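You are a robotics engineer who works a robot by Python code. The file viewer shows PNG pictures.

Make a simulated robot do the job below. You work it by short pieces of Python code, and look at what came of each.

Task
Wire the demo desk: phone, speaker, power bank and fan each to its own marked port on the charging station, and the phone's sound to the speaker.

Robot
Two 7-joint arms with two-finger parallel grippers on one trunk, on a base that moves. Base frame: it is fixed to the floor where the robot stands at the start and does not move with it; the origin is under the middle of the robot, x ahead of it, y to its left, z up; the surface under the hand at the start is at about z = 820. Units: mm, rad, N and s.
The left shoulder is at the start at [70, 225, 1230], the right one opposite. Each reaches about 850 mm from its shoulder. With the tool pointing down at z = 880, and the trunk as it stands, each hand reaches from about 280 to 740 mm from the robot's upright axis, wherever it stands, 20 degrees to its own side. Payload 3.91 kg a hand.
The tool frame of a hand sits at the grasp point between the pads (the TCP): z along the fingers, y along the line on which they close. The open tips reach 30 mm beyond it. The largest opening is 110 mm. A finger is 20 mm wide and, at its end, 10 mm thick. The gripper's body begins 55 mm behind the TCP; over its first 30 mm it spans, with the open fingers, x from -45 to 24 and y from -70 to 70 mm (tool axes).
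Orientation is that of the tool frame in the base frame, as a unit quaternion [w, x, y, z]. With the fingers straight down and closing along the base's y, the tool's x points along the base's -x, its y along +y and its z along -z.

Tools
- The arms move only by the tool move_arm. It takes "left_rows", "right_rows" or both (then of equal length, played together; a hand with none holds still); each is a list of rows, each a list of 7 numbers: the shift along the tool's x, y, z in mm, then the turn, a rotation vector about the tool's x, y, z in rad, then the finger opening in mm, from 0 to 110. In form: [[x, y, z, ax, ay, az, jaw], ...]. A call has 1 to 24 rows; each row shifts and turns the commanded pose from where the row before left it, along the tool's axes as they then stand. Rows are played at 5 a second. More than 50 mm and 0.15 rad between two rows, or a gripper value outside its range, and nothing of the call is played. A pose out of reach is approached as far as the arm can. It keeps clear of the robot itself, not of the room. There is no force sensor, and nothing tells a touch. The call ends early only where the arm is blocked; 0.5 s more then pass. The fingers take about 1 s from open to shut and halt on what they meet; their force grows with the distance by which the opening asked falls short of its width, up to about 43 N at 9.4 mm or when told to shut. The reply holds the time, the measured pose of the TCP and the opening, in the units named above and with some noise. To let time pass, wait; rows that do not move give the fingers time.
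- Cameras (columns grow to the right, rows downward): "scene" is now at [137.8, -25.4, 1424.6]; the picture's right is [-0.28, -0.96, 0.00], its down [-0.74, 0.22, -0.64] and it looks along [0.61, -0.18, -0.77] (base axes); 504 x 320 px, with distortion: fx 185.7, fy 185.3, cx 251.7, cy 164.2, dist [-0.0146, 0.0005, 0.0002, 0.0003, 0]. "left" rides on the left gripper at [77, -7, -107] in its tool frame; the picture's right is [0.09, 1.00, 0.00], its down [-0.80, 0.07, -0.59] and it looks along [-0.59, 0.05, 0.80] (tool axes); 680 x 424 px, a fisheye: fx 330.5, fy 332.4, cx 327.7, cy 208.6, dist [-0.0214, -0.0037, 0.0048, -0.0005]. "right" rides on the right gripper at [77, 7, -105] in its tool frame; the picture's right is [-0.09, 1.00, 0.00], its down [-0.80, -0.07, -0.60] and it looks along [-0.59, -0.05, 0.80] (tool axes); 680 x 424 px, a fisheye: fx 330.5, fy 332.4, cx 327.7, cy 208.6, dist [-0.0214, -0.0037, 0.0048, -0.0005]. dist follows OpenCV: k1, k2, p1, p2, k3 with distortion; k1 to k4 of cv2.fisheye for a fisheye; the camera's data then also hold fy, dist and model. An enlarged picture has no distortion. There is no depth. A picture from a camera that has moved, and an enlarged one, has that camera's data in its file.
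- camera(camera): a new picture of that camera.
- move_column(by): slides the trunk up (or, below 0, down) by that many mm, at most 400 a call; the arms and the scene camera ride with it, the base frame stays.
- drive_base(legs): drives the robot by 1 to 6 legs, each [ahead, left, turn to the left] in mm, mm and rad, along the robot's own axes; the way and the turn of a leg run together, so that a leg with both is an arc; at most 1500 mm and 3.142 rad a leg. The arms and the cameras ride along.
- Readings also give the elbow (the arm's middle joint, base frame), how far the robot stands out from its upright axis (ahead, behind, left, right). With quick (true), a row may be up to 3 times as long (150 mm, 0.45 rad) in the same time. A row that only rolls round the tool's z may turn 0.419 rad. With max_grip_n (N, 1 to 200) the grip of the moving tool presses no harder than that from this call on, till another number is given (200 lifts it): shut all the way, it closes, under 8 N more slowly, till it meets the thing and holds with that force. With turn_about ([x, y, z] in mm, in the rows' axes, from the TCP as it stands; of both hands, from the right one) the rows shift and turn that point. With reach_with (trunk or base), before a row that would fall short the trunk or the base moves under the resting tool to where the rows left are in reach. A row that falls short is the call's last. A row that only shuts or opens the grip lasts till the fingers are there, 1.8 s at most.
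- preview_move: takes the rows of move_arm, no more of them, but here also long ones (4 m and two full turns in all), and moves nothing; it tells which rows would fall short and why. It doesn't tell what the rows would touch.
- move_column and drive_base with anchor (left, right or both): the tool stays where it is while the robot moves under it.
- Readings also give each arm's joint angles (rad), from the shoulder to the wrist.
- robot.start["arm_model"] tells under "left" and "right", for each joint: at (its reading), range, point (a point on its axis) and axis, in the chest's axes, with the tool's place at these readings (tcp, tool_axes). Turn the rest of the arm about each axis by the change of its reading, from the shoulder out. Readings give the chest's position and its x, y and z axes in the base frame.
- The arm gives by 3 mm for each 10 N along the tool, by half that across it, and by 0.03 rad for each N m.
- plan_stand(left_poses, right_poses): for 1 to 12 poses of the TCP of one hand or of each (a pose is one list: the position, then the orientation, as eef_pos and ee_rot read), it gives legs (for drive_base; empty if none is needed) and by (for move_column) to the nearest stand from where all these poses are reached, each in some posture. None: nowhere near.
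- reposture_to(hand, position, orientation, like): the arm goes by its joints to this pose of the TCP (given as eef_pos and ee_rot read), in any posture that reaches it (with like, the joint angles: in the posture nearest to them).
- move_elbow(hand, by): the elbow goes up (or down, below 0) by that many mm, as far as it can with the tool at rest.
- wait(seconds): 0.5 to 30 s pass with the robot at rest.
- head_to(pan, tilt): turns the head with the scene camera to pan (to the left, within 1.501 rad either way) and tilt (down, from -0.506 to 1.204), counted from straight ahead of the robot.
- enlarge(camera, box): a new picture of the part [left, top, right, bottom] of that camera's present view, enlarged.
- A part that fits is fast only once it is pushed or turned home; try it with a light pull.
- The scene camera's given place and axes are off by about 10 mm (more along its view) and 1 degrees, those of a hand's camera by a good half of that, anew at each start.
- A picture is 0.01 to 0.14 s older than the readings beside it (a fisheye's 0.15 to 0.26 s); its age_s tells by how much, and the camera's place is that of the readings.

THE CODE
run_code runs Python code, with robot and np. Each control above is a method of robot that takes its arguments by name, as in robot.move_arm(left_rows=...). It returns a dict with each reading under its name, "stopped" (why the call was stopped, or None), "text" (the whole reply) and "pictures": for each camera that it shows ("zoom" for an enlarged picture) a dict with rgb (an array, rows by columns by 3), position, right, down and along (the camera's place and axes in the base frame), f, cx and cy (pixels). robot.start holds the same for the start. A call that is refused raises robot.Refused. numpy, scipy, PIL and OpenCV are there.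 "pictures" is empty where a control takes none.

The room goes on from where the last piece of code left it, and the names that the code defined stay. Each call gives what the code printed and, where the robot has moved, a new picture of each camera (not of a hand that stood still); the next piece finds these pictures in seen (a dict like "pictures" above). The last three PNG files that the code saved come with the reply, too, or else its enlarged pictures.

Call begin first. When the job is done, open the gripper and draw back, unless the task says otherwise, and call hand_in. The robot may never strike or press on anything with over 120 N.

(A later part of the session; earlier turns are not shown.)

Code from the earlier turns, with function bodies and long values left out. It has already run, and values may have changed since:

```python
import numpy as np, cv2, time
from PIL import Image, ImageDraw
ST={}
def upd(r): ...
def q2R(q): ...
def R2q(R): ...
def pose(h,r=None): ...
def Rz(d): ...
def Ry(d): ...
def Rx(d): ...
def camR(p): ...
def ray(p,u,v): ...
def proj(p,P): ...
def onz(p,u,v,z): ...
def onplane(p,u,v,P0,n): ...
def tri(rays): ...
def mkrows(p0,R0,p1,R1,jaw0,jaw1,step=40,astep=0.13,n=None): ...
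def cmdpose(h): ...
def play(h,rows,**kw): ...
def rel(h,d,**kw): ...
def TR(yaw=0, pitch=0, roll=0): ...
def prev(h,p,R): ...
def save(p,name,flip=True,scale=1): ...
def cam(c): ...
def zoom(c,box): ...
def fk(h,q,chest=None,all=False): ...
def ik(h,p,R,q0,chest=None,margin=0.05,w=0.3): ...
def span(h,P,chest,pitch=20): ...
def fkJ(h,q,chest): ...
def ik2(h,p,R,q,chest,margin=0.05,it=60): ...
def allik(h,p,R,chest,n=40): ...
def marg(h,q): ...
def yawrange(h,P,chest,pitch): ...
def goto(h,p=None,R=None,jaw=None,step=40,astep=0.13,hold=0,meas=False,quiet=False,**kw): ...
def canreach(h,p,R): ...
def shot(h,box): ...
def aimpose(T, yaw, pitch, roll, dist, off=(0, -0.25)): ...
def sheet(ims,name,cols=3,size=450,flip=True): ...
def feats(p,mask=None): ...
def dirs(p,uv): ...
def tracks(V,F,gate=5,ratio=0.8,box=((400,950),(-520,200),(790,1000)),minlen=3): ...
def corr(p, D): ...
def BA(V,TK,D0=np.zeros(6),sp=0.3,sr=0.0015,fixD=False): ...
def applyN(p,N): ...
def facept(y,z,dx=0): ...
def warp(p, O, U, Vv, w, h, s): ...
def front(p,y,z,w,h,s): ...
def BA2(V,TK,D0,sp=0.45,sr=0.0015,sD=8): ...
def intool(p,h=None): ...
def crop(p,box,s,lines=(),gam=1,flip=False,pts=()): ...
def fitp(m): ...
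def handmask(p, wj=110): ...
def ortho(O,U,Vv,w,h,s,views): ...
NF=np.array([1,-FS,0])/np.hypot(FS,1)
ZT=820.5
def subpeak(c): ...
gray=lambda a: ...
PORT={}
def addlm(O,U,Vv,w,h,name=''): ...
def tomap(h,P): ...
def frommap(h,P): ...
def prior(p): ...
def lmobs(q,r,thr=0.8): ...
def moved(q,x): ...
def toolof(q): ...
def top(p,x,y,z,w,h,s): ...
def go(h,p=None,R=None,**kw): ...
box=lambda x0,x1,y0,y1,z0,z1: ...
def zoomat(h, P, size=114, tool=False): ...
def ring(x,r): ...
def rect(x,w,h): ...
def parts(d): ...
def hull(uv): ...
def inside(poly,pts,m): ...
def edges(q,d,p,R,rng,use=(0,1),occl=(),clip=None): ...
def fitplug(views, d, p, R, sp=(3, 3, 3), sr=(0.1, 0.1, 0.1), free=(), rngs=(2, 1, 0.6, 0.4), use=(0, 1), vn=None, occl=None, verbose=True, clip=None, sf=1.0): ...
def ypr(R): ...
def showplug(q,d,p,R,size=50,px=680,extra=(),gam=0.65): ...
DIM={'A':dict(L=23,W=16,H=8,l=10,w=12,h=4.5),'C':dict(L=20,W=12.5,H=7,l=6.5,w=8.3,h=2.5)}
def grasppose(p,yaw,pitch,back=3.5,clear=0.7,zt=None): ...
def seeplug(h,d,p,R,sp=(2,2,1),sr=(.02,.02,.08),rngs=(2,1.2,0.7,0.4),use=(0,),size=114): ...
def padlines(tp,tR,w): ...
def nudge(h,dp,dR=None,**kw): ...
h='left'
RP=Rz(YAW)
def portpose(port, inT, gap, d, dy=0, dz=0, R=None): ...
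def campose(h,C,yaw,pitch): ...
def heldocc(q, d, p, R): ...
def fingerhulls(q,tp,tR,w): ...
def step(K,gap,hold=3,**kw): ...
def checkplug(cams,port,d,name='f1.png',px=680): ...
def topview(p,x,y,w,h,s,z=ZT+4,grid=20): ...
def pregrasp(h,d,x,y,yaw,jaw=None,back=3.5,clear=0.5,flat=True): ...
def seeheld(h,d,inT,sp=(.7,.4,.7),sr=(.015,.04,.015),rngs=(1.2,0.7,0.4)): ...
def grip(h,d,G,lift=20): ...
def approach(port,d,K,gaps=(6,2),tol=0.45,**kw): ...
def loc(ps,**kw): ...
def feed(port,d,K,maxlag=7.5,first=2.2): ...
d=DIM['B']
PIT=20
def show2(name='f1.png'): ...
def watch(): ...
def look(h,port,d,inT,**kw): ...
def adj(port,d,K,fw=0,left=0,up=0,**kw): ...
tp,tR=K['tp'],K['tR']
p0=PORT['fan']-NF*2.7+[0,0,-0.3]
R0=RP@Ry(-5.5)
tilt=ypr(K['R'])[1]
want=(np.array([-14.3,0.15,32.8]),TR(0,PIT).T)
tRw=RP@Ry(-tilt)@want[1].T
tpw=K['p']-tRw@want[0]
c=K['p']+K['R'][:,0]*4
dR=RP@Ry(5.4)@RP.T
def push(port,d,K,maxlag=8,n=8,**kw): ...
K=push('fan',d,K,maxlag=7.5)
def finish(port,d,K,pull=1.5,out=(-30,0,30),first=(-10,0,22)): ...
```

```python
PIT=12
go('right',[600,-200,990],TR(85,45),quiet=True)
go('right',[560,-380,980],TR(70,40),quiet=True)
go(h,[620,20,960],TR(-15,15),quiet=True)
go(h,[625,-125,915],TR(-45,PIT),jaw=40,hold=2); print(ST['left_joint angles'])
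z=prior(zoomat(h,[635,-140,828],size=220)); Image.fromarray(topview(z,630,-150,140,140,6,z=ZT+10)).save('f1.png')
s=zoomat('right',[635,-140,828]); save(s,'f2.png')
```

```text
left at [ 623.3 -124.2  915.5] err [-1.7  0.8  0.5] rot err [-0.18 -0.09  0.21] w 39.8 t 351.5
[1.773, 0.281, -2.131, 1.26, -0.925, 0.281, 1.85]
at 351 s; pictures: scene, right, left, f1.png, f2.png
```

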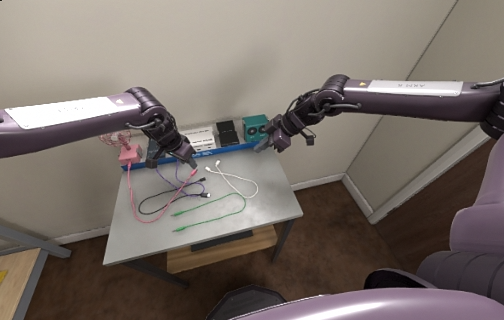

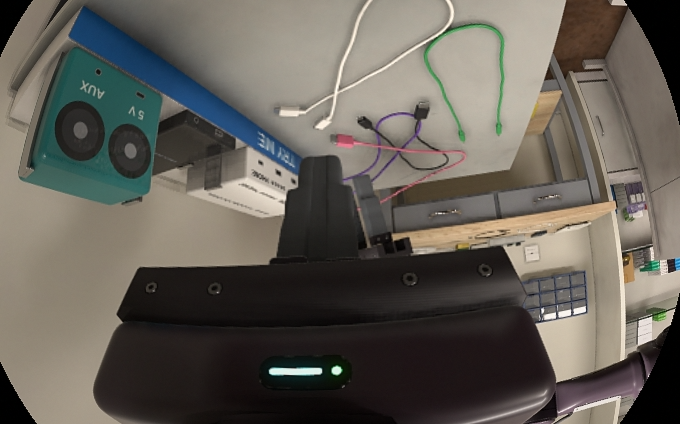

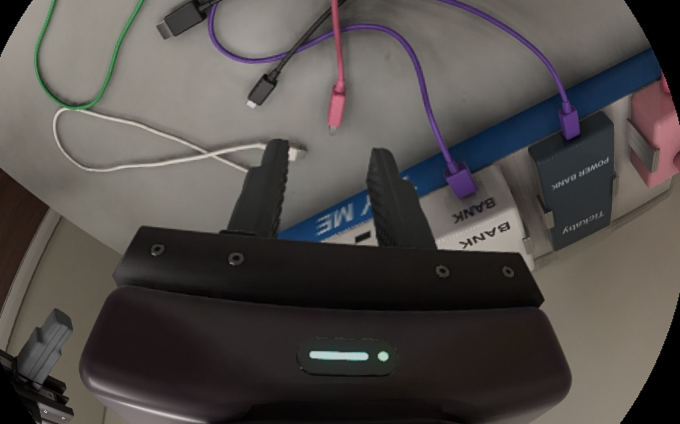

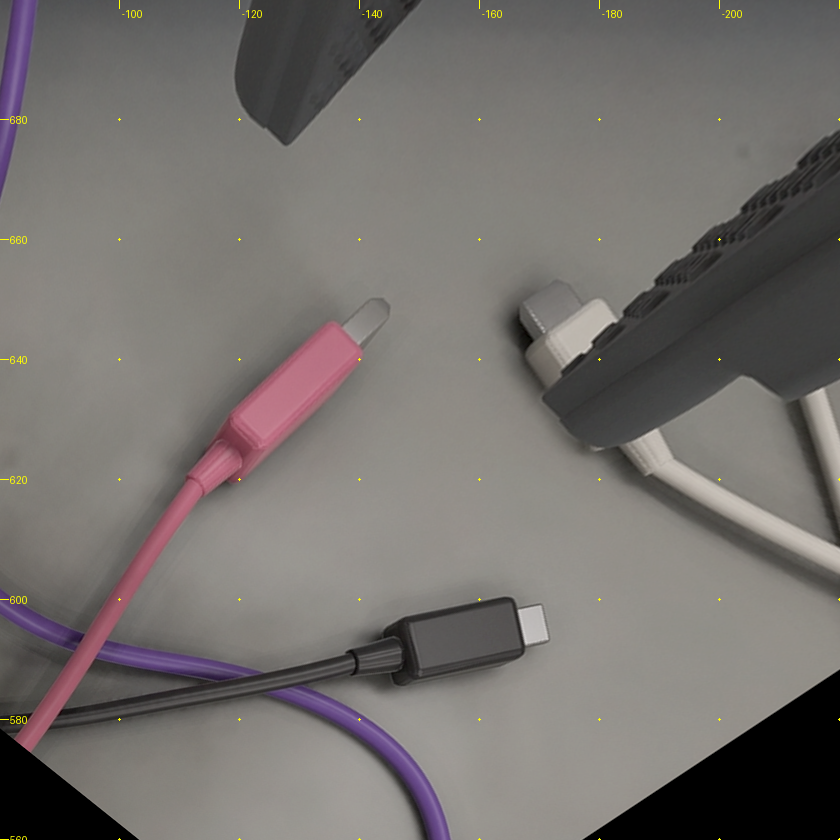

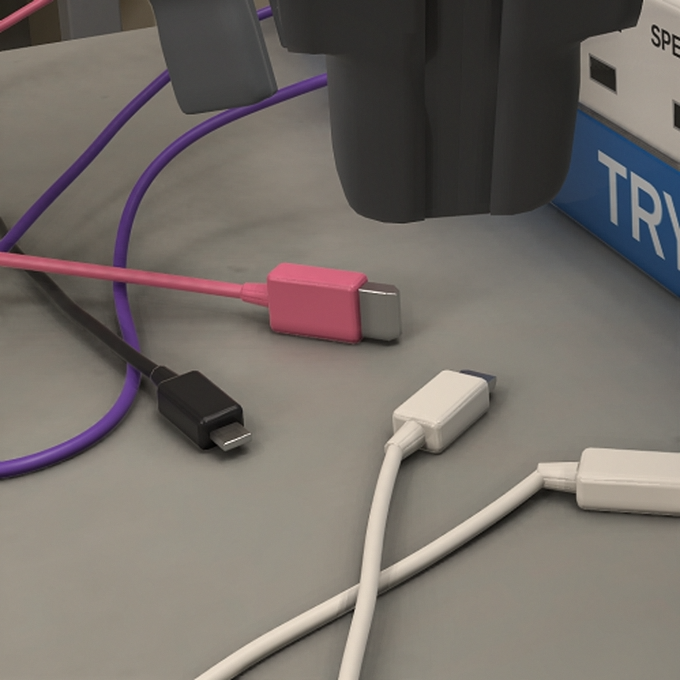

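```python
c=np.array([631.8,-126.8,0]); u=Rz(46)[:,0]; Rk=TR(-44,5)
def tipat(P,R,z): 
    P=np.array(P,float)-R[:,2]*30; P[2]=z+30*abs(R[2,2])+10*abs(R[2,0]); return P
go(h,tipat(c-u*19,Rk,ZT+35),Rk,jaw=0,hold=2)
go(h,tipat(c-u*19,Rk,ZT+9.5),step=8,hold=2)
go(h,tipat(c-u*1,Rk,ZT+10),step=3,hold=2)
rel(h,[0,0,30],step=10,hold=1)
go(h,[625,-120,915],TR(-45,PIT),jaw=40,hold=2)
z=prior(zoomat(h,[640,-130,828],size=220)); Image.fromarray(topview(z,635,-130,100,100,8,z=ZT+8.3,grid=10)).save('f1.png')
s=zoomat('right',[635,-140,828]); save(s,'f2.png')
```

```text
left at [ 615.9 -139.8  887.1] err [-0.821 -1.149  0.843] rot err [ 0.16 -0.01  0.02] w 0.1 t 352.5
left at [ 616.  -138.3  861.5] err [-0.721  0.351  0.743] rot err [0.05 0.03 0.01] w 0.1 t 354.3
left at [ 629.2 -125.   859.2] err [-0.025  0.703 -2.057] rot err [0.05 0.03 0.01] w 0.1 t 356.1
left at [ 628.8 -126.   891.2] err [-0.425 -0.297 -0.057] rot err [ 0.16 -0.01  0.02] w 0.1 t 357.3
left at [ 623.6 -119.9  913.6] err [-1.4  0.1 -1.4] rot err [-0.11 -0.25  0.08] w 40.1 t 358.3
at 358 s; pictures: scene, left, f1.png, f2.png
```

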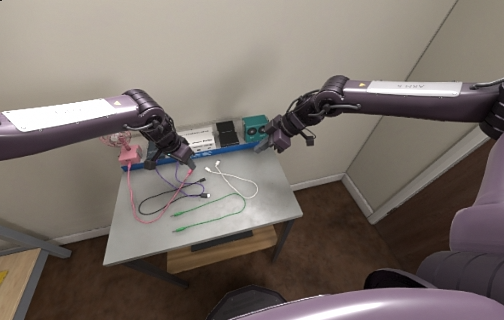

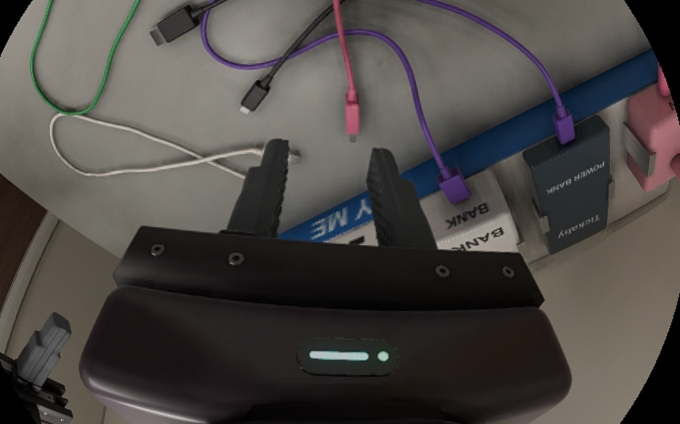

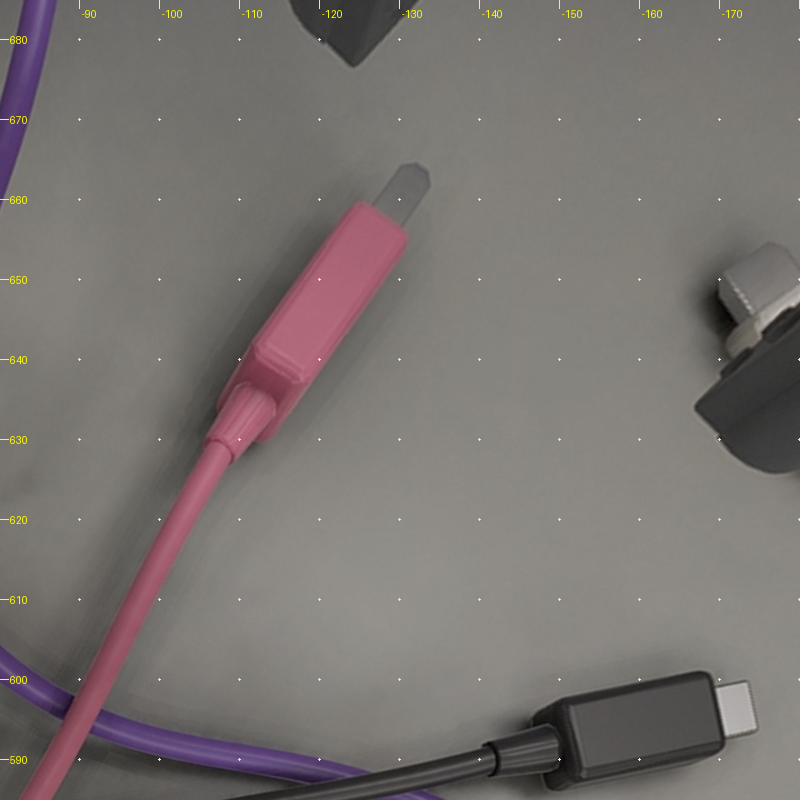

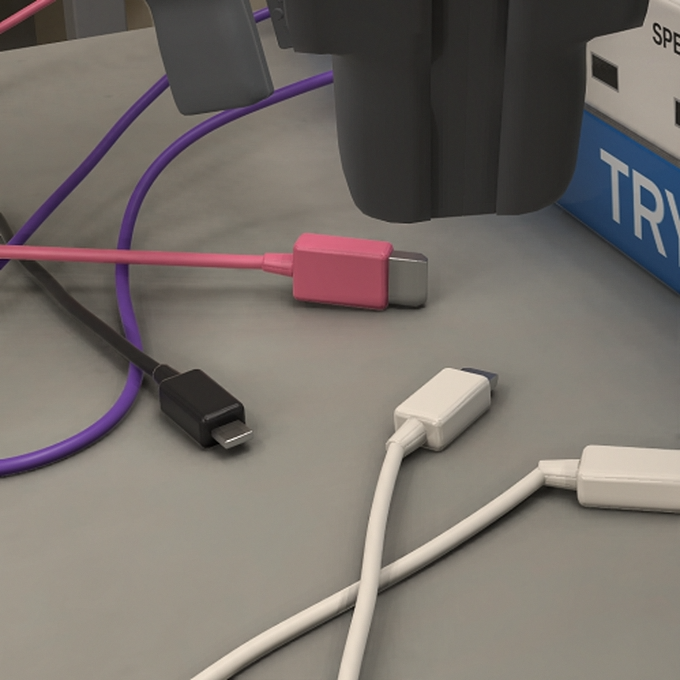

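```python
d=DIM['A']
q,pp,RR,tp,tR=seeplug(h,d,[653.5,-125.8,ZT+7.75],Rz(-35.5)@Rx(90),sr=(.05,.08,.02),sp=(2,1,2),rngs=(2.5,1.5,0.8,0.4),use=(0,2))
c=pp-RR[:,0]*12; yw=ypr(RR)[0]; u=Rz(yw+90)[:,0]; Rk=TR(yw,2); print(c,yw)
go(h,tipat(c-u*2,Rk,ZT+30),Rk,jaw=0,hold=2)
go(h,tipat(c-u*2,Rk,ZT+13),step=5,hold=2)
go(h,tipat(c+u*6,Rk,ZT+12.3),step=2,hold=1); s1=zoomat('right',[640,-120,828])
go(h,tipat(c+u*13,Rk,ZT+8.5),step=2,hold=2); s2=zoomat('right',[640,-120,828])
rel(h,[0,0,30],step=8,hold=1)
go(h,[630,-105,915],TR(-35,PIT),jaw=40,hold=2)
z=prior(zoomat(h,[650,-115,828],size=220)); Image.fromarray(topview(z,645,-115,100,100,8,z=ZT+8.3,grid=10)).save('f1.png')
s3=zoomat('right',[640,-120,828]); sheet([s1,s2,s3],'f2.png',cols=3,size=540)
```

```text
fit [ 653.03 -125.08  830.26] ypr [-36.   -0.3  89.4] moved [-0.8   2.01 -0.31] sd [0.42 0.57 0.04] [0.2 0.1 1.1] n [129] {} 
[ 643.331 -118.02   830.326] -36.045694523876925
left at [ 641.4 -119.4  879.9] err [ 0.092 -0.379 -0.931] rot err [-0.15  0.12  0.04] w 0.2 t 359.6
left at [ 643.1 -119.1  864.9] err [ 1.792 -0.079  1.069] rot err [-0.08 -0.02  0.04] w 0.2 t 360.9
left at [ 646.1 -112.6  867.3] err [ 0.085 -0.047  4.169] rot err [-0.3   0.05  0.04] w 0.2 t 362.2
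left at [ 649.2 -108.3  865.7] err [-0.934 -1.407  6.369] rot err [-0.34  0.3   0.04] w 0.2 t 363.5
left at [ 649.5 -108.1  890.3] err [-0.634 -1.207  0.969] rot err [-0.19  0.01  0.04] w 0.2 t 365.3
left at [ 629.9 -105.6  913.5] err [-0.1 -0.6 -1.5] rot err [-0.09 -0.    0.24] w 39.7 t 367.2
at 367 s; pictures: scene, left, f1.png, f2.png
```

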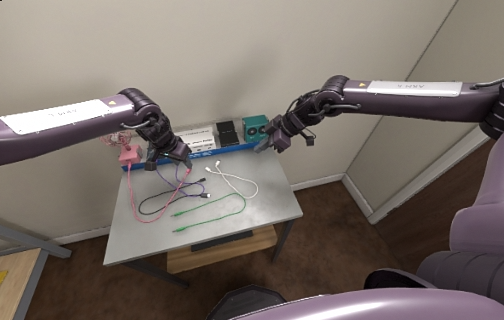

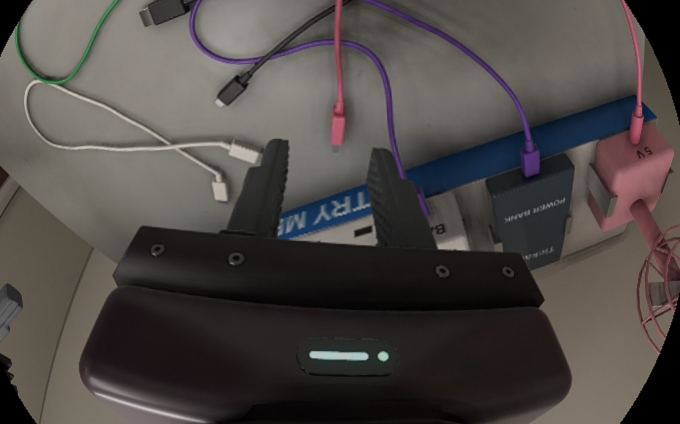

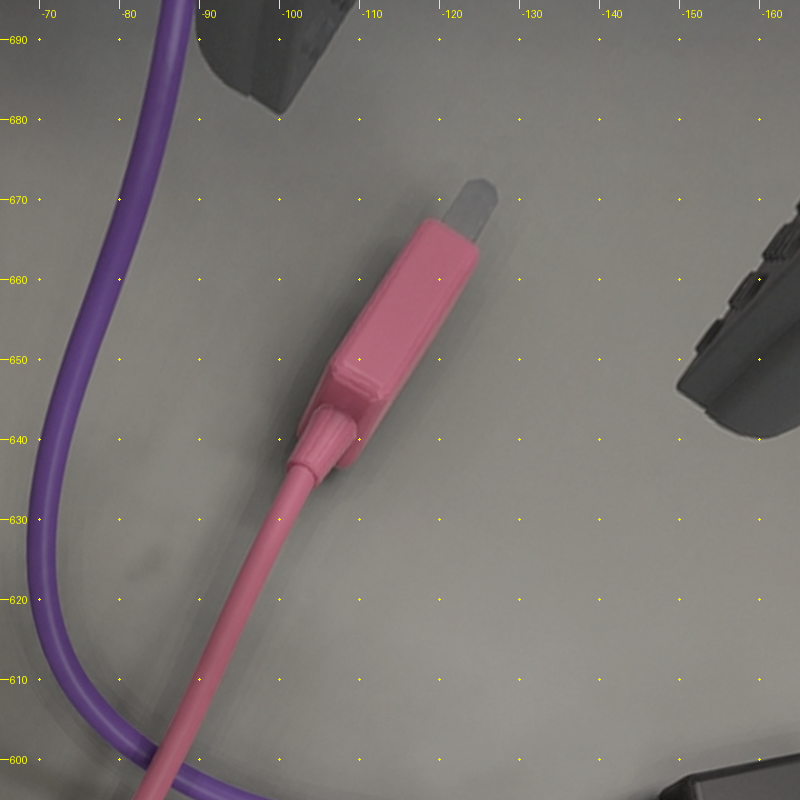

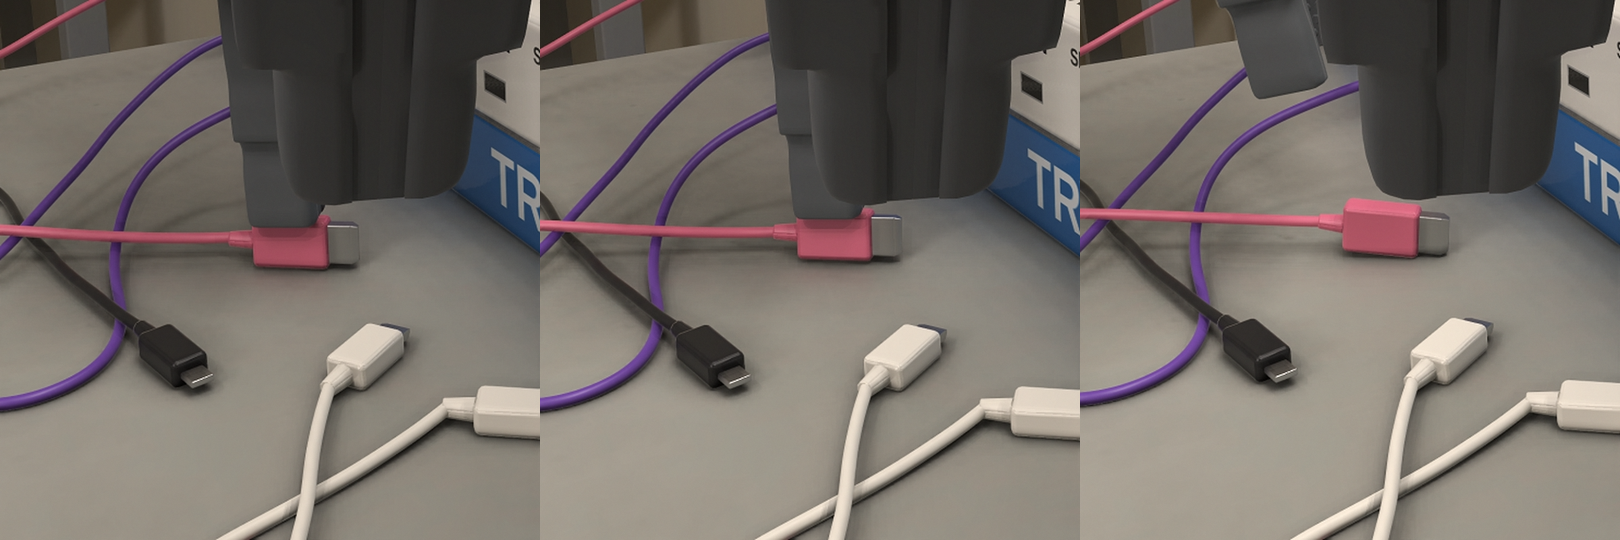

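```python
go('right',[540,-400,1000],TR(70,40),jaw=110,quiet=True)
q,pp,RR,tp,tR=seeplug(h,d,[661,-119,ZT+8.5],Rz(-32)@Rx(90),sr=(.05,.08,.02),sp=(2,1,2),rngs=(2.5,1.5,0.8,0.4),use=(0,2))
c=pp-RR[:,0]*12; yw=ypr(RR)[0]; Rk=TR(yw,5); print(c,yw)
def tipc(P,R): return np.array(P,float)-R[:,2]*30
c[2]=ZT+10.0
go(h,tipc(c+[0,0,15],Rk),Rk,jaw=22,hold=2)
go(h,tipc(c,Rk),step=5,hold=2)
go(h,jaw=0,hold=2)
go(h,tipc(c+[0,0,14],Rk),step=5,quiet=True)
R45=TR(-15,5,-45); c2=np.array([645,-140,ZT+24]); print(R45[:,2])
prev(h,tipc(c2,R45),R45)
s1=zoomat('right',[650,-120,835]); save(s1,'f1.png')
```

```text
fit [ 659.82 -118.77  829.74] ypr [-33.2  -0.3  89.2] moved [-1.12  0.74  0.43] sd [0.42 0.52 0.04] [0.3 0.1 1.1] n [133] {} 
[ 649.78  -112.193  829.816] -33.22267128027545
left at [ 648.9 -112.4  875. ] err [ 1.307 -1.639 -0.386] rot err [-0.21 -0.08  0.19] w 21.8 t 370.8
left at [ 648.2 -112.2  861.3] err [ 0.607 -1.439  0.914] rot err [-0.32 -0.05 -0.07] w 21.8 t 371.9
left at [ 648.4 -111.8  861.6] err [ 0.807 -1.039  1.214] rot err [-0.25  0.17 -0.07] w 7.1 t 373.3
[-0.098 -0.703 -0.704]
every row is in reach
at 374 s; pictures: scene, right, left, f1.png
```

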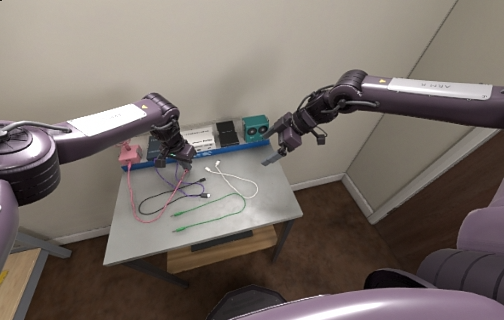

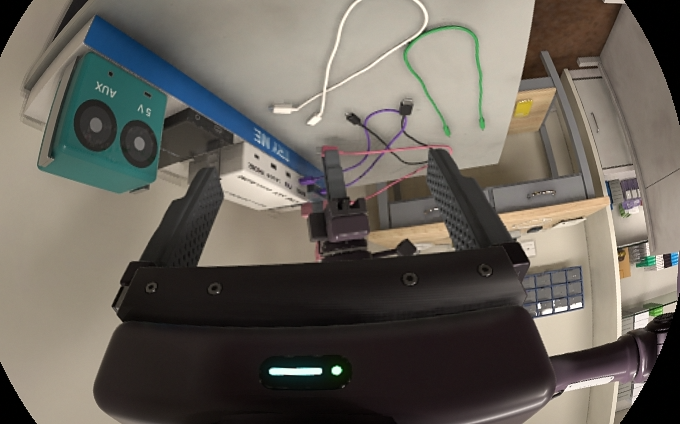

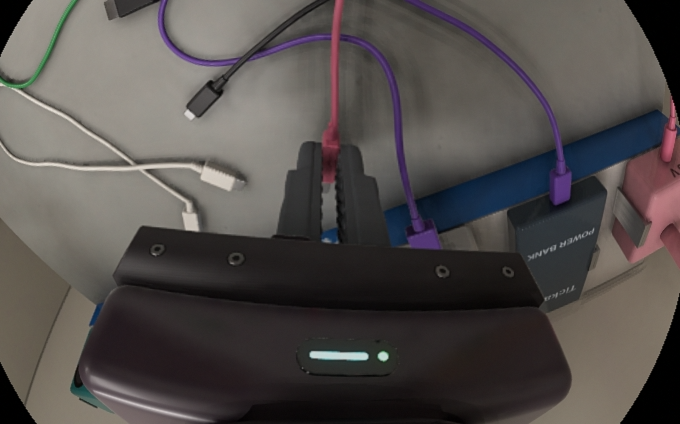

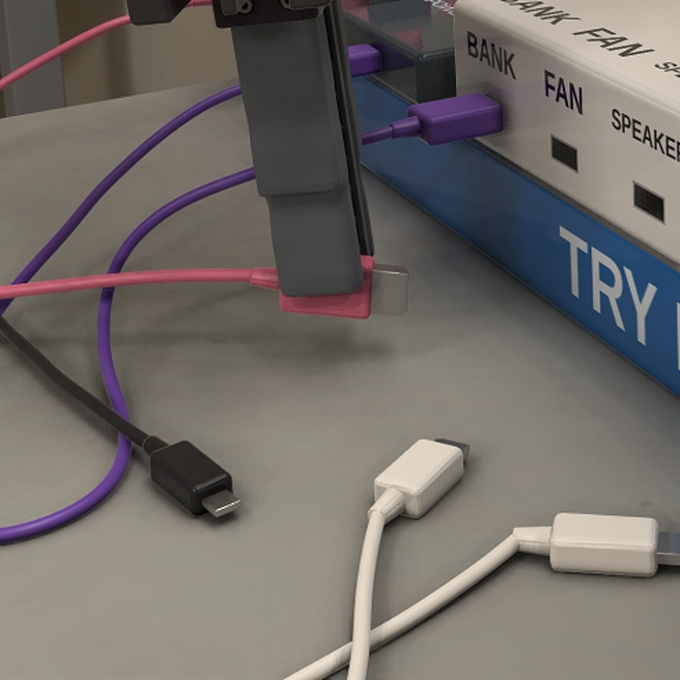

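```python
R45=TR(0,5,-45); c2=np.array([630,-135,ZT+30])
go(h,tipc(c2,TR(-10,5)),TR(-10,5),step=8,astep=0.08,quiet=True)
go(h,tipc(c2,R45),R45,step=8,astep=0.08,hold=1)
c2[2]=ZT+14.5; go(h,tipc(c2,R45),step=4,hold=2); s1=zoomat('right',[635,-130,830])
go(h,jaw=16,hold=3); s2=zoomat('right',[635,-130,830])
rel(h,[0,16,1],step=3,hold=2); s3=zoomat('right',[635,-130,830])
rel(h,[0,12,25],step=6,hold=2); s4=zoomat('right',[635,-130,830])
sheet([s1,s2,s3,s4],'f1.png',cols=2,size=600)
```

```text
left at [ 628.  -114.2  871.2] err [ 0.615 -0.332 -0.432] rot err [-0.22 -0.11 -0.05] w 7.1 t 379.2
left at [ 627.8 -112.8  856.1] err [ 0.415  1.068 -0.032] rot err [-0.22 -0.11 -0.05] w 7.1 t 380.5
left at [ 627.8 -114.2  856.8] err [ 0.415 -0.332  0.668] rot err [-0.22 -0.11 -0.05] w 16.1 t 381.9
left at [627.1 -98.2 855.2] err [-0.285 -0.332 -1.932] rot err [-0.18 -0.   -0.09] w 16.1 t 384.1
left at [627.  -85.3 881.7] err [-0.385  0.568 -0.432] rot err [-0.18 -0.   -0.09] w 16.1 t 385.6
at 386 s; pictures: scene, left, f1.png
```

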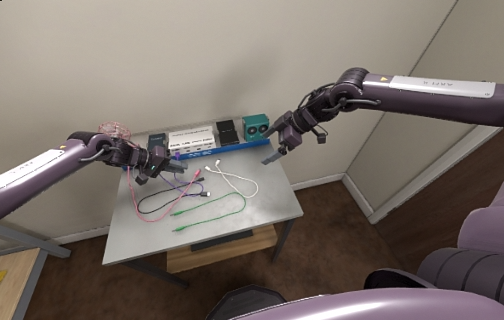

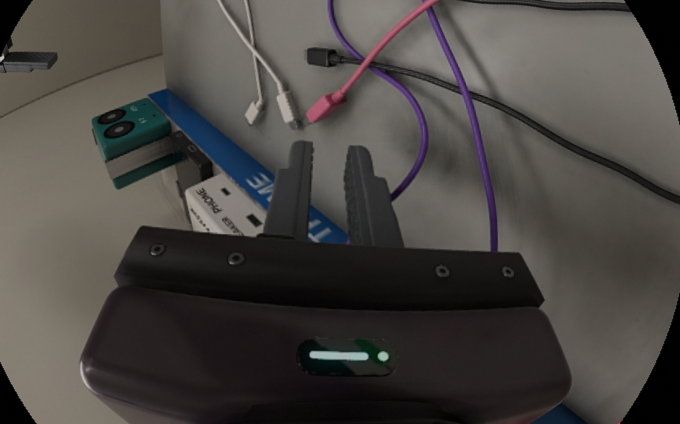

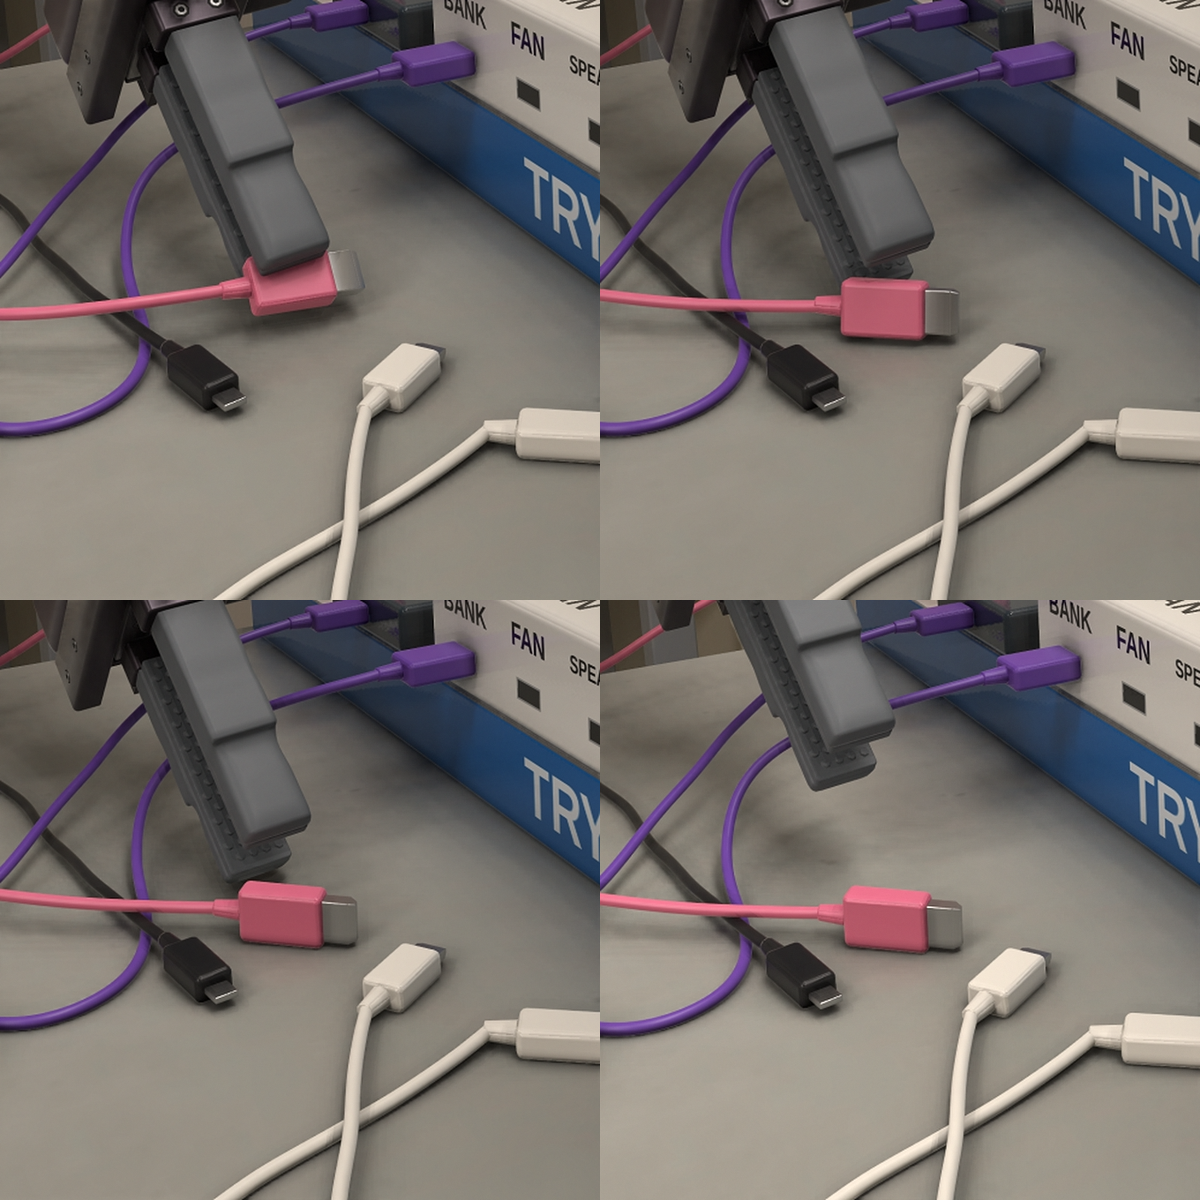

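```python
go(h,[625,-100,915],TR(0,5,-20),step=15,quiet=True)
go(h,[620,-130,915],TR(-30,PIT),jaw=40,hold=2)
z=prior(zoomat(h,[635,-140,828],size=220)); Image.fromarray(topview(z,630,-145,100,100,8,z=ZT+12,grid=10)).save('f1.png')
for yw in (-40,-20):
    R=TR(yw,5,52); print(yw,R[:,2],end=' '); prev(h,tipc([640,-135,ZT+16],R),R)
```

```text
left at [ 620.4 -130.3  914.9] err [ 0.4 -0.3 -0.1] rot err [-0.11  0.03  0.04] w 40.5 t 388.8
-40 [ 0.571  0.545 -0.613] every row is in reach
-20 [ 0.35   0.708 -0.613] left hand would fall short: row 4 (row 4: the arm would meet the robot's body; short by 17.0 mm and 0.262 rad; the last pose is in reach with the trunk moved by -50.0 mm; with reach_with the robot looks for a place from which the rows are in reach)
at 389 s; pictures: scene, left, f1.png
```

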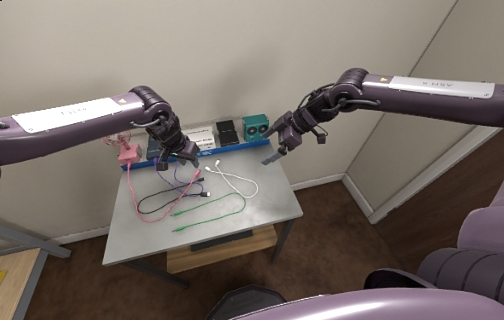

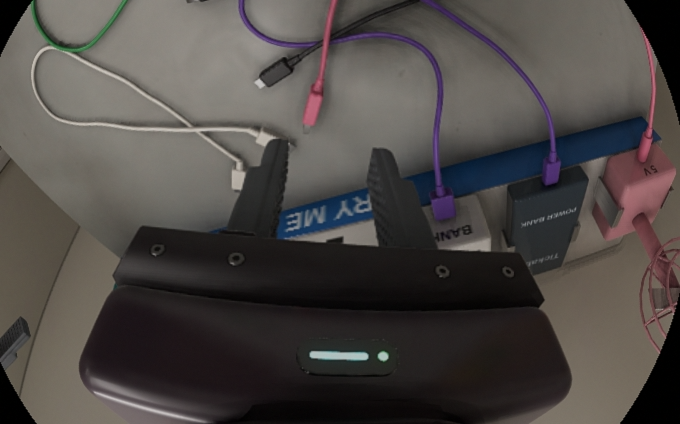

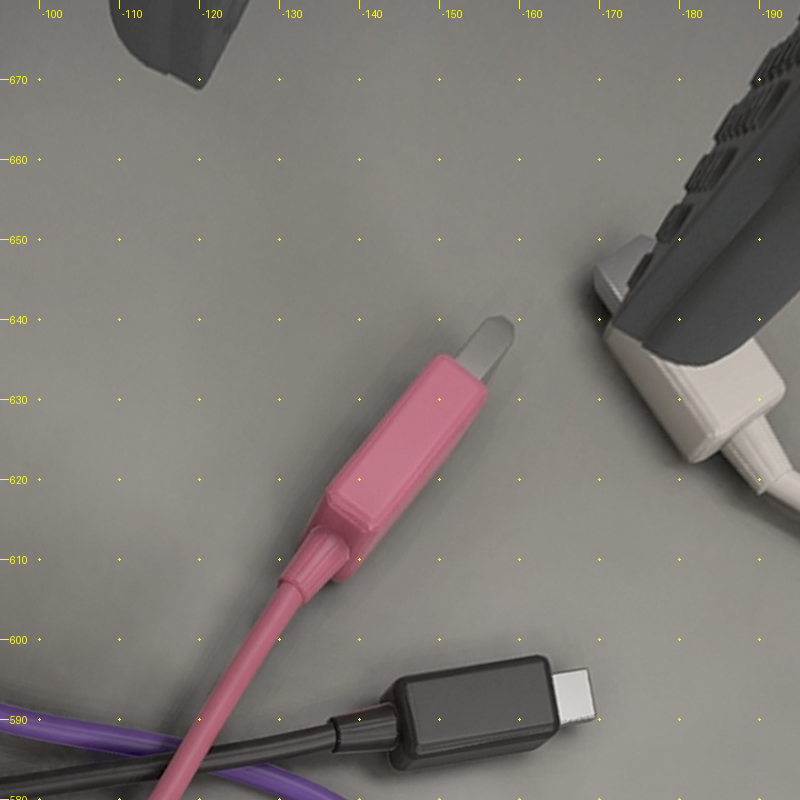

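```python
go('right',[560,-450,1010],TR(75,40),quiet=True)
q,pp,RR,tp,tR=seeplug(h,d,[631.5,-151,ZT+8.5],Rz(-39)@Rx(90),sr=(.05,.08,.02),sp=(2,1,2),rngs=(2.5,1.5,0.8,0.4),use=(0,2))
c=pp-RR[:,0]*12; yw=ypr(RR)[0]; Rk=TR(yw,5); print(c,yw)
c[2]=ZT+9.5
go(h,tipc(c+[0,0,15],Rk),Rk,jaw=20,hold=2)
go(h,tipc(c,Rk),step=5,hold=2)
go(h,jaw=0,hold=2)
go(h,tipc(c+[0,0,18],Rk),step=5,quiet=True)
R50=TR(-38,5,52); c2=np.array([642,-122,ZT+32]); u=Rz(-38-90)[:,0]
go(h,tipc(c2,Rk),Rk,step=8,astep=0.08,quiet=True)
go(h,tipc(c2,R50),R50,step=8,astep=0.08,hold=1)
c2[2]=ZT+15; go(h,tipc(c2,R50),step=4,hold=2); s1=zoomat(h,[0,0,30],tool=True)
go(h,jaw=16,hold=3); s2=zoomat(h,[0,0,30],tool=True)
rel(h,u*14+[0,0,2],step=3,hold=2); s3=zoomat(h,[0,0,30],tool=True)
rel(h,u*10+[0,0,25],step=6,hold=2); s4=zoomat(h,[645,-120,826])
sheet([s1,s2,s3,s4],'f1.png',cols=2,size=600)
```

```text
fit [ 632.08 -150.59  829.63] ypr [-39.3  -0.2  89.5] moved [ 0.2   0.63 -0.68] sd [0.39 0.57 0.06] [0.2 0.1 1. ] n [139] {} 
[ 622.8   -142.991  829.667] -39.31678884414738
left at [ 621.7 -139.8  876.5] err [0.923 1.535 1.614] rot err [-0.14  0.06  0.01] w 20.2 t 390.5
left at [ 621.3 -142.5  861.4] err [ 0.523 -1.165  1.514] rot err [-0.04  0.02  0.12] w 20.2 t 391.6
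left at [ 621.7 -142.7  861.2] err [ 0.923 -1.365  1.314] rot err [-0.04  0.02  0.12] w 7.4 t 392.8
left at [ 626.1 -139.9  872.3] err [ 0.659 -0.952  1.4  ] rot err [-0.06 -0.04  0.03] w 7.4 t 398.3
left at [ 625.4 -138.1  854.2] err [-0.041  0.848  0.3  ] rot err [-0.06 -0.04  0.03] w 7.4 t 399.7
left at [ 625.3 -138.   854.2] err [-0.141  0.948  0.3  ] rot err [0.03 0.2  0.02] w 16.1 t 401.1
left at [ 616.1 -148.6  856.2] err [-0.721  1.38   0.3  ] rot err [0.03 0.2  0.02] w 16.1 t 403.2
left at [ 610.9 -157.3  880.6] err [ 0.235  0.56  -0.3  ] rot err [0.03 0.2  0.02] w 16.1 t 404.8
at 405 s; pictures: scene, right, left, f1.png
```

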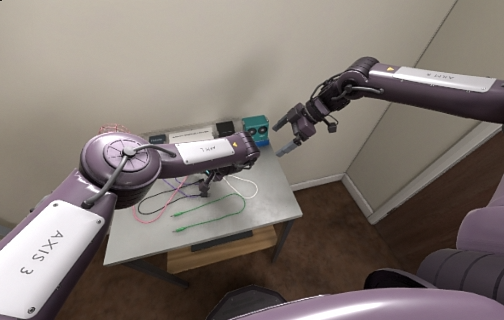

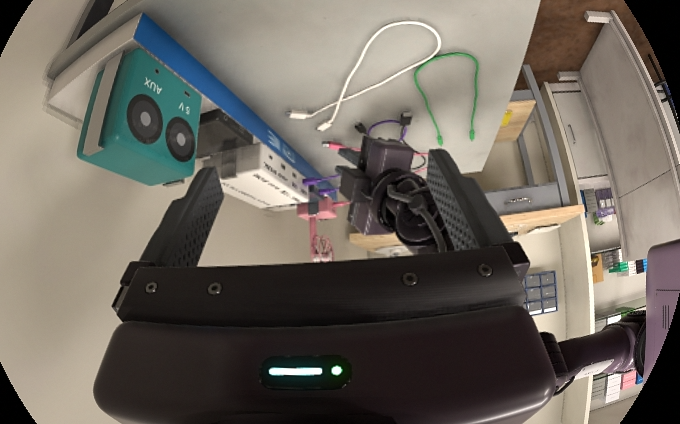

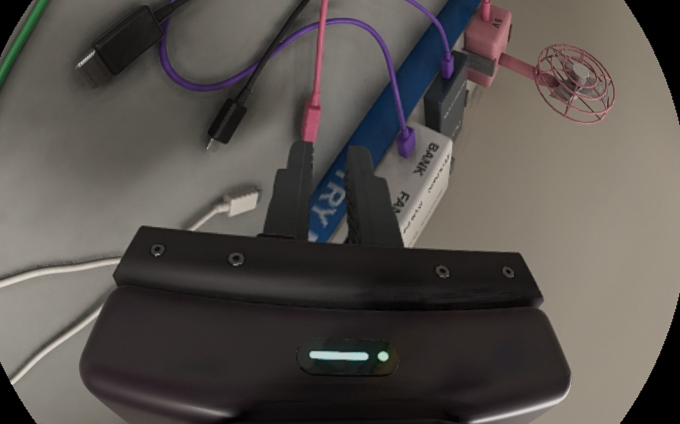

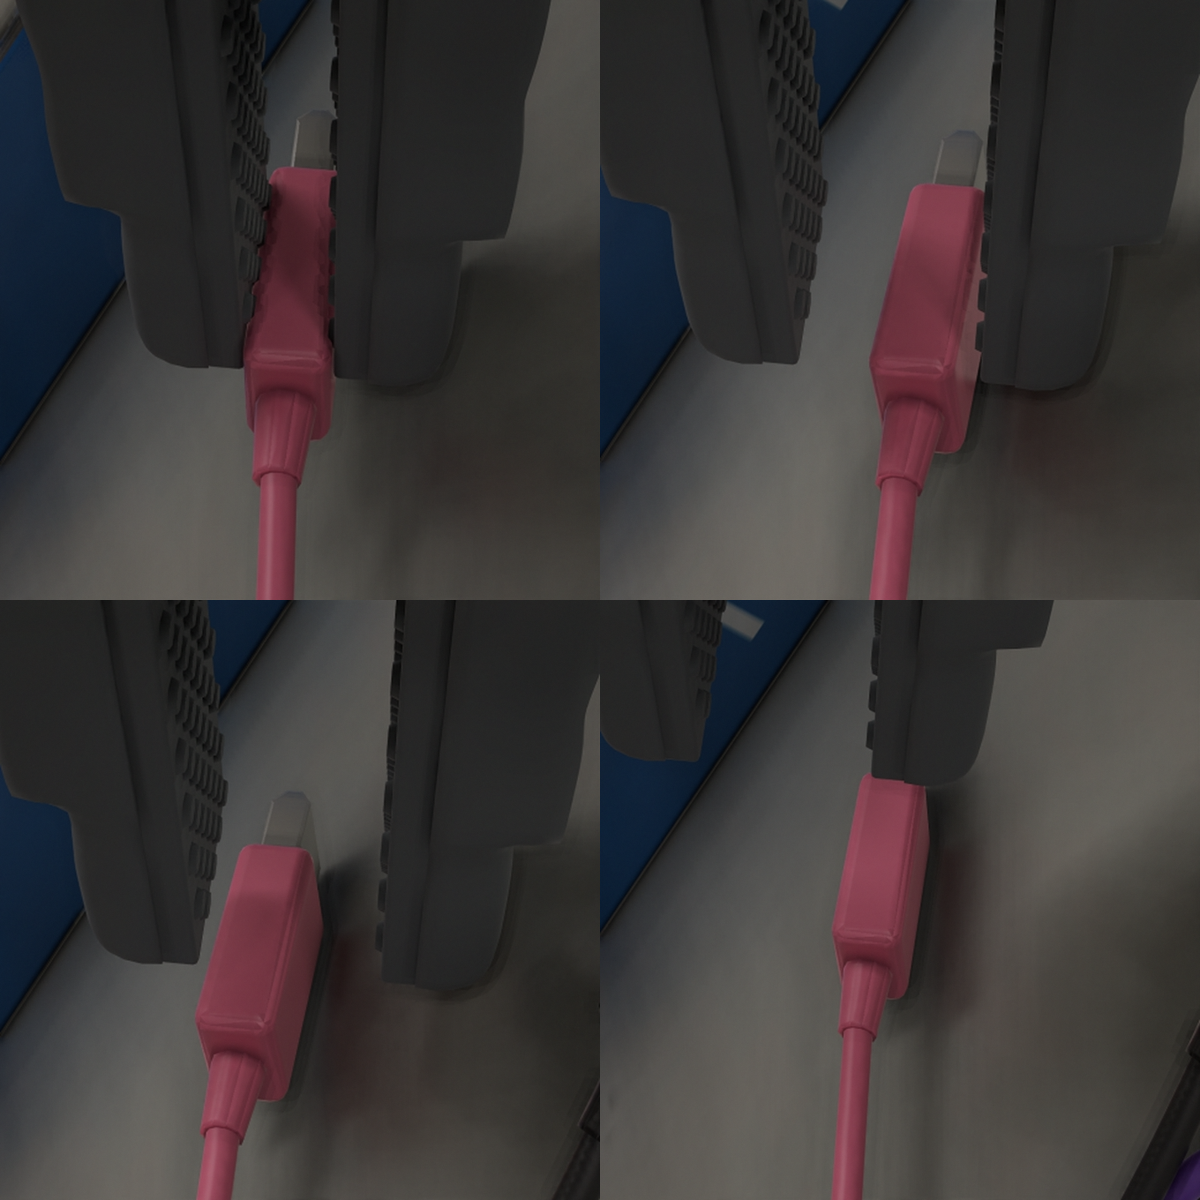

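```python
go(h,[615,-145,915],TR(-38,5,25),step=15,quiet=True)
go(h,[630,-115,915],TR(-38,PIT),jaw=40,hold=2)
z=prior(zoomat(h,[640,-125,828],size=220)); Image.fromarray(topview(z,635,-125,100,100,8,z=ZT+8,grid=10)).save('f1.png')
s=zoomat('right',[640,-125,828]); save(s,'f2.png')
```

```text
left at [ 629.6 -115.3  914.9] err [-0.4 -0.3 -0.1] rot err [-0.11  0.01 -0.05] w 40.3 t 407.4
at 407 s; pictures: scene, left, f1.png, f2.png
```

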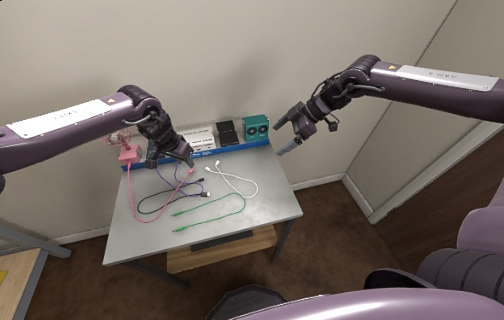

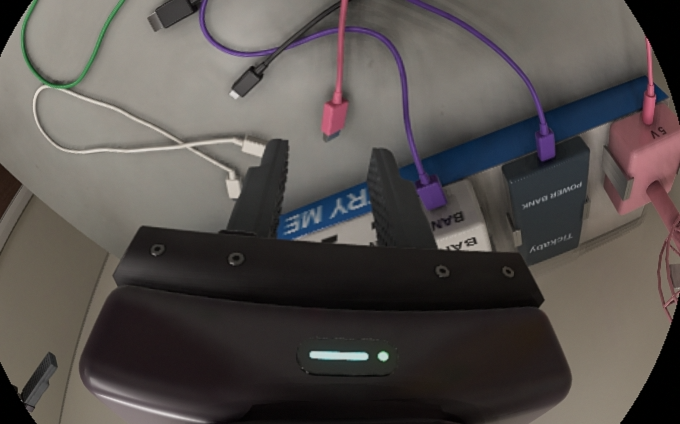

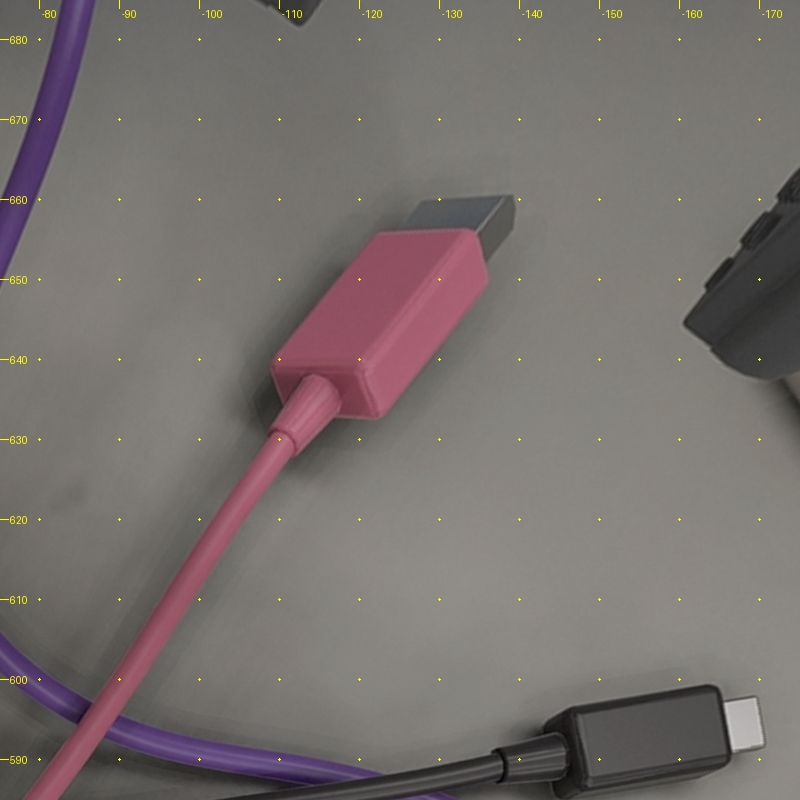

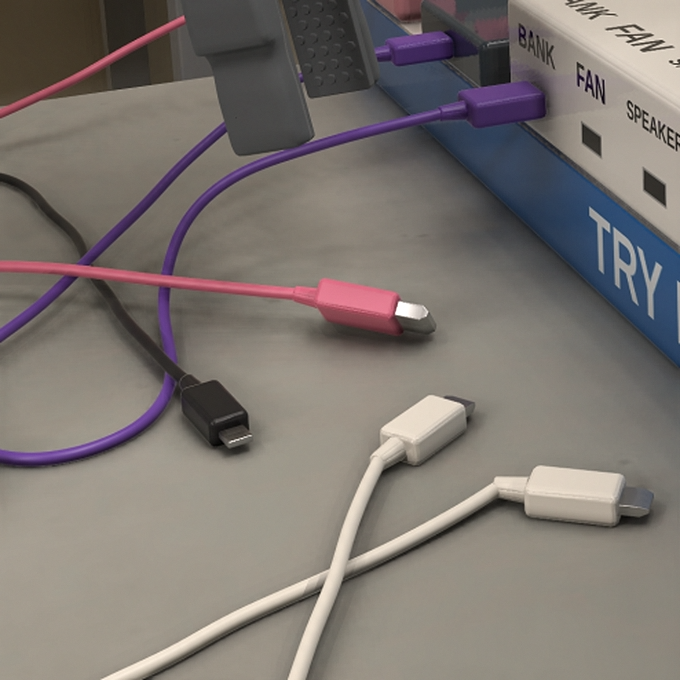

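```python
q,pp,RR,tp,tR=seeplug(h,d,[653,-128.5,ZT+9.5],Rz(-37)@Rx(-45),sr=(.25,.08,.05),sp=(2,2,1.5),rngs=(2.5,1.5,0.8,0.4),use=(0,2))
im0=showplug(q,d,pp,RR)
c=pp-RR[:,0]*12; yw=ypr(RR)[0]; u=Rz(yw-90)[:,0]; Rk=TR(yw,1); print(c,yw)
go(h,tipat(c+u*3,Rk,ZT+30),Rk,jaw=0,hold=2)
go(h,tipat(c+u*3,Rk,ZT+16),step=5,hold=1)
go(h,tipat(c+u*6,Rk,ZT+7),step=1.5,hold=5); s1=zoomat('right',[640,-125,828])
rel(h,[0,0,12],step=2,hold=1); rel(h,[0,0,20],step=10)
go(h,[630,-115,915],TR(-38,PIT),jaw=40,hold=2)
z=prior(zoomat(h,[640,-125,828],size=220)); Image.fromarray(topview(z,635,-125,100,100,8,z=ZT+8,grid=10)).save('f1.png')
s=zoomat('right',[640,-125,828]); sheet([im0[::-1,::-1],s1,s],'f2.png',cols=3,size=540)
```

```text
fit [ 652.29 -128.72  830.07] ypr [-38.3  -5.3 -44.5] moved [-0.43 -0.47 -0.38] sd [0.3  0.31 0.27] [0.4 0.3 0.4] n [141] {} 
[ 642.92  -121.313  831.187] -38.318917092166785
left at [ 641.1 -121.6  880.3] err [ 0.451  1.742 -0.37 ] rot err [-0.08 -0.18  0.14] w 0.0 t 409.3
left at [ 640.2 -123.4  866.6] err [-0.449 -0.058 -0.07 ] rot err [ 0.06 -0.11  0.15] w 0.0 t 410.2
left at [ 639.9 -122.9  858.3] err [1.111 2.795 0.63 ] rot err [ 0.03 -0.22  0.15] w 0.0 t 412.7
left at [ 639.4 -124.2  869.6] err [ 0.611  1.495 -0.07 ] rot err [-0.08 -0.18  0.14] w 0.0 t 414.2
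left at [ 639.4 -125.3  886.6] err [ 0.611  0.395 -3.07 ] rot err [-0.08 -0.18  0.14] w 0.0 t 415.1
left at [ 630.2 -115.1  912.2] err [ 0.2 -0.1 -2.8] rot err [ 0.08 -0.17 -0.13] w 40.1 t 417.0
at 417 s; pictures: scene, left, f1.png, f2.png
```

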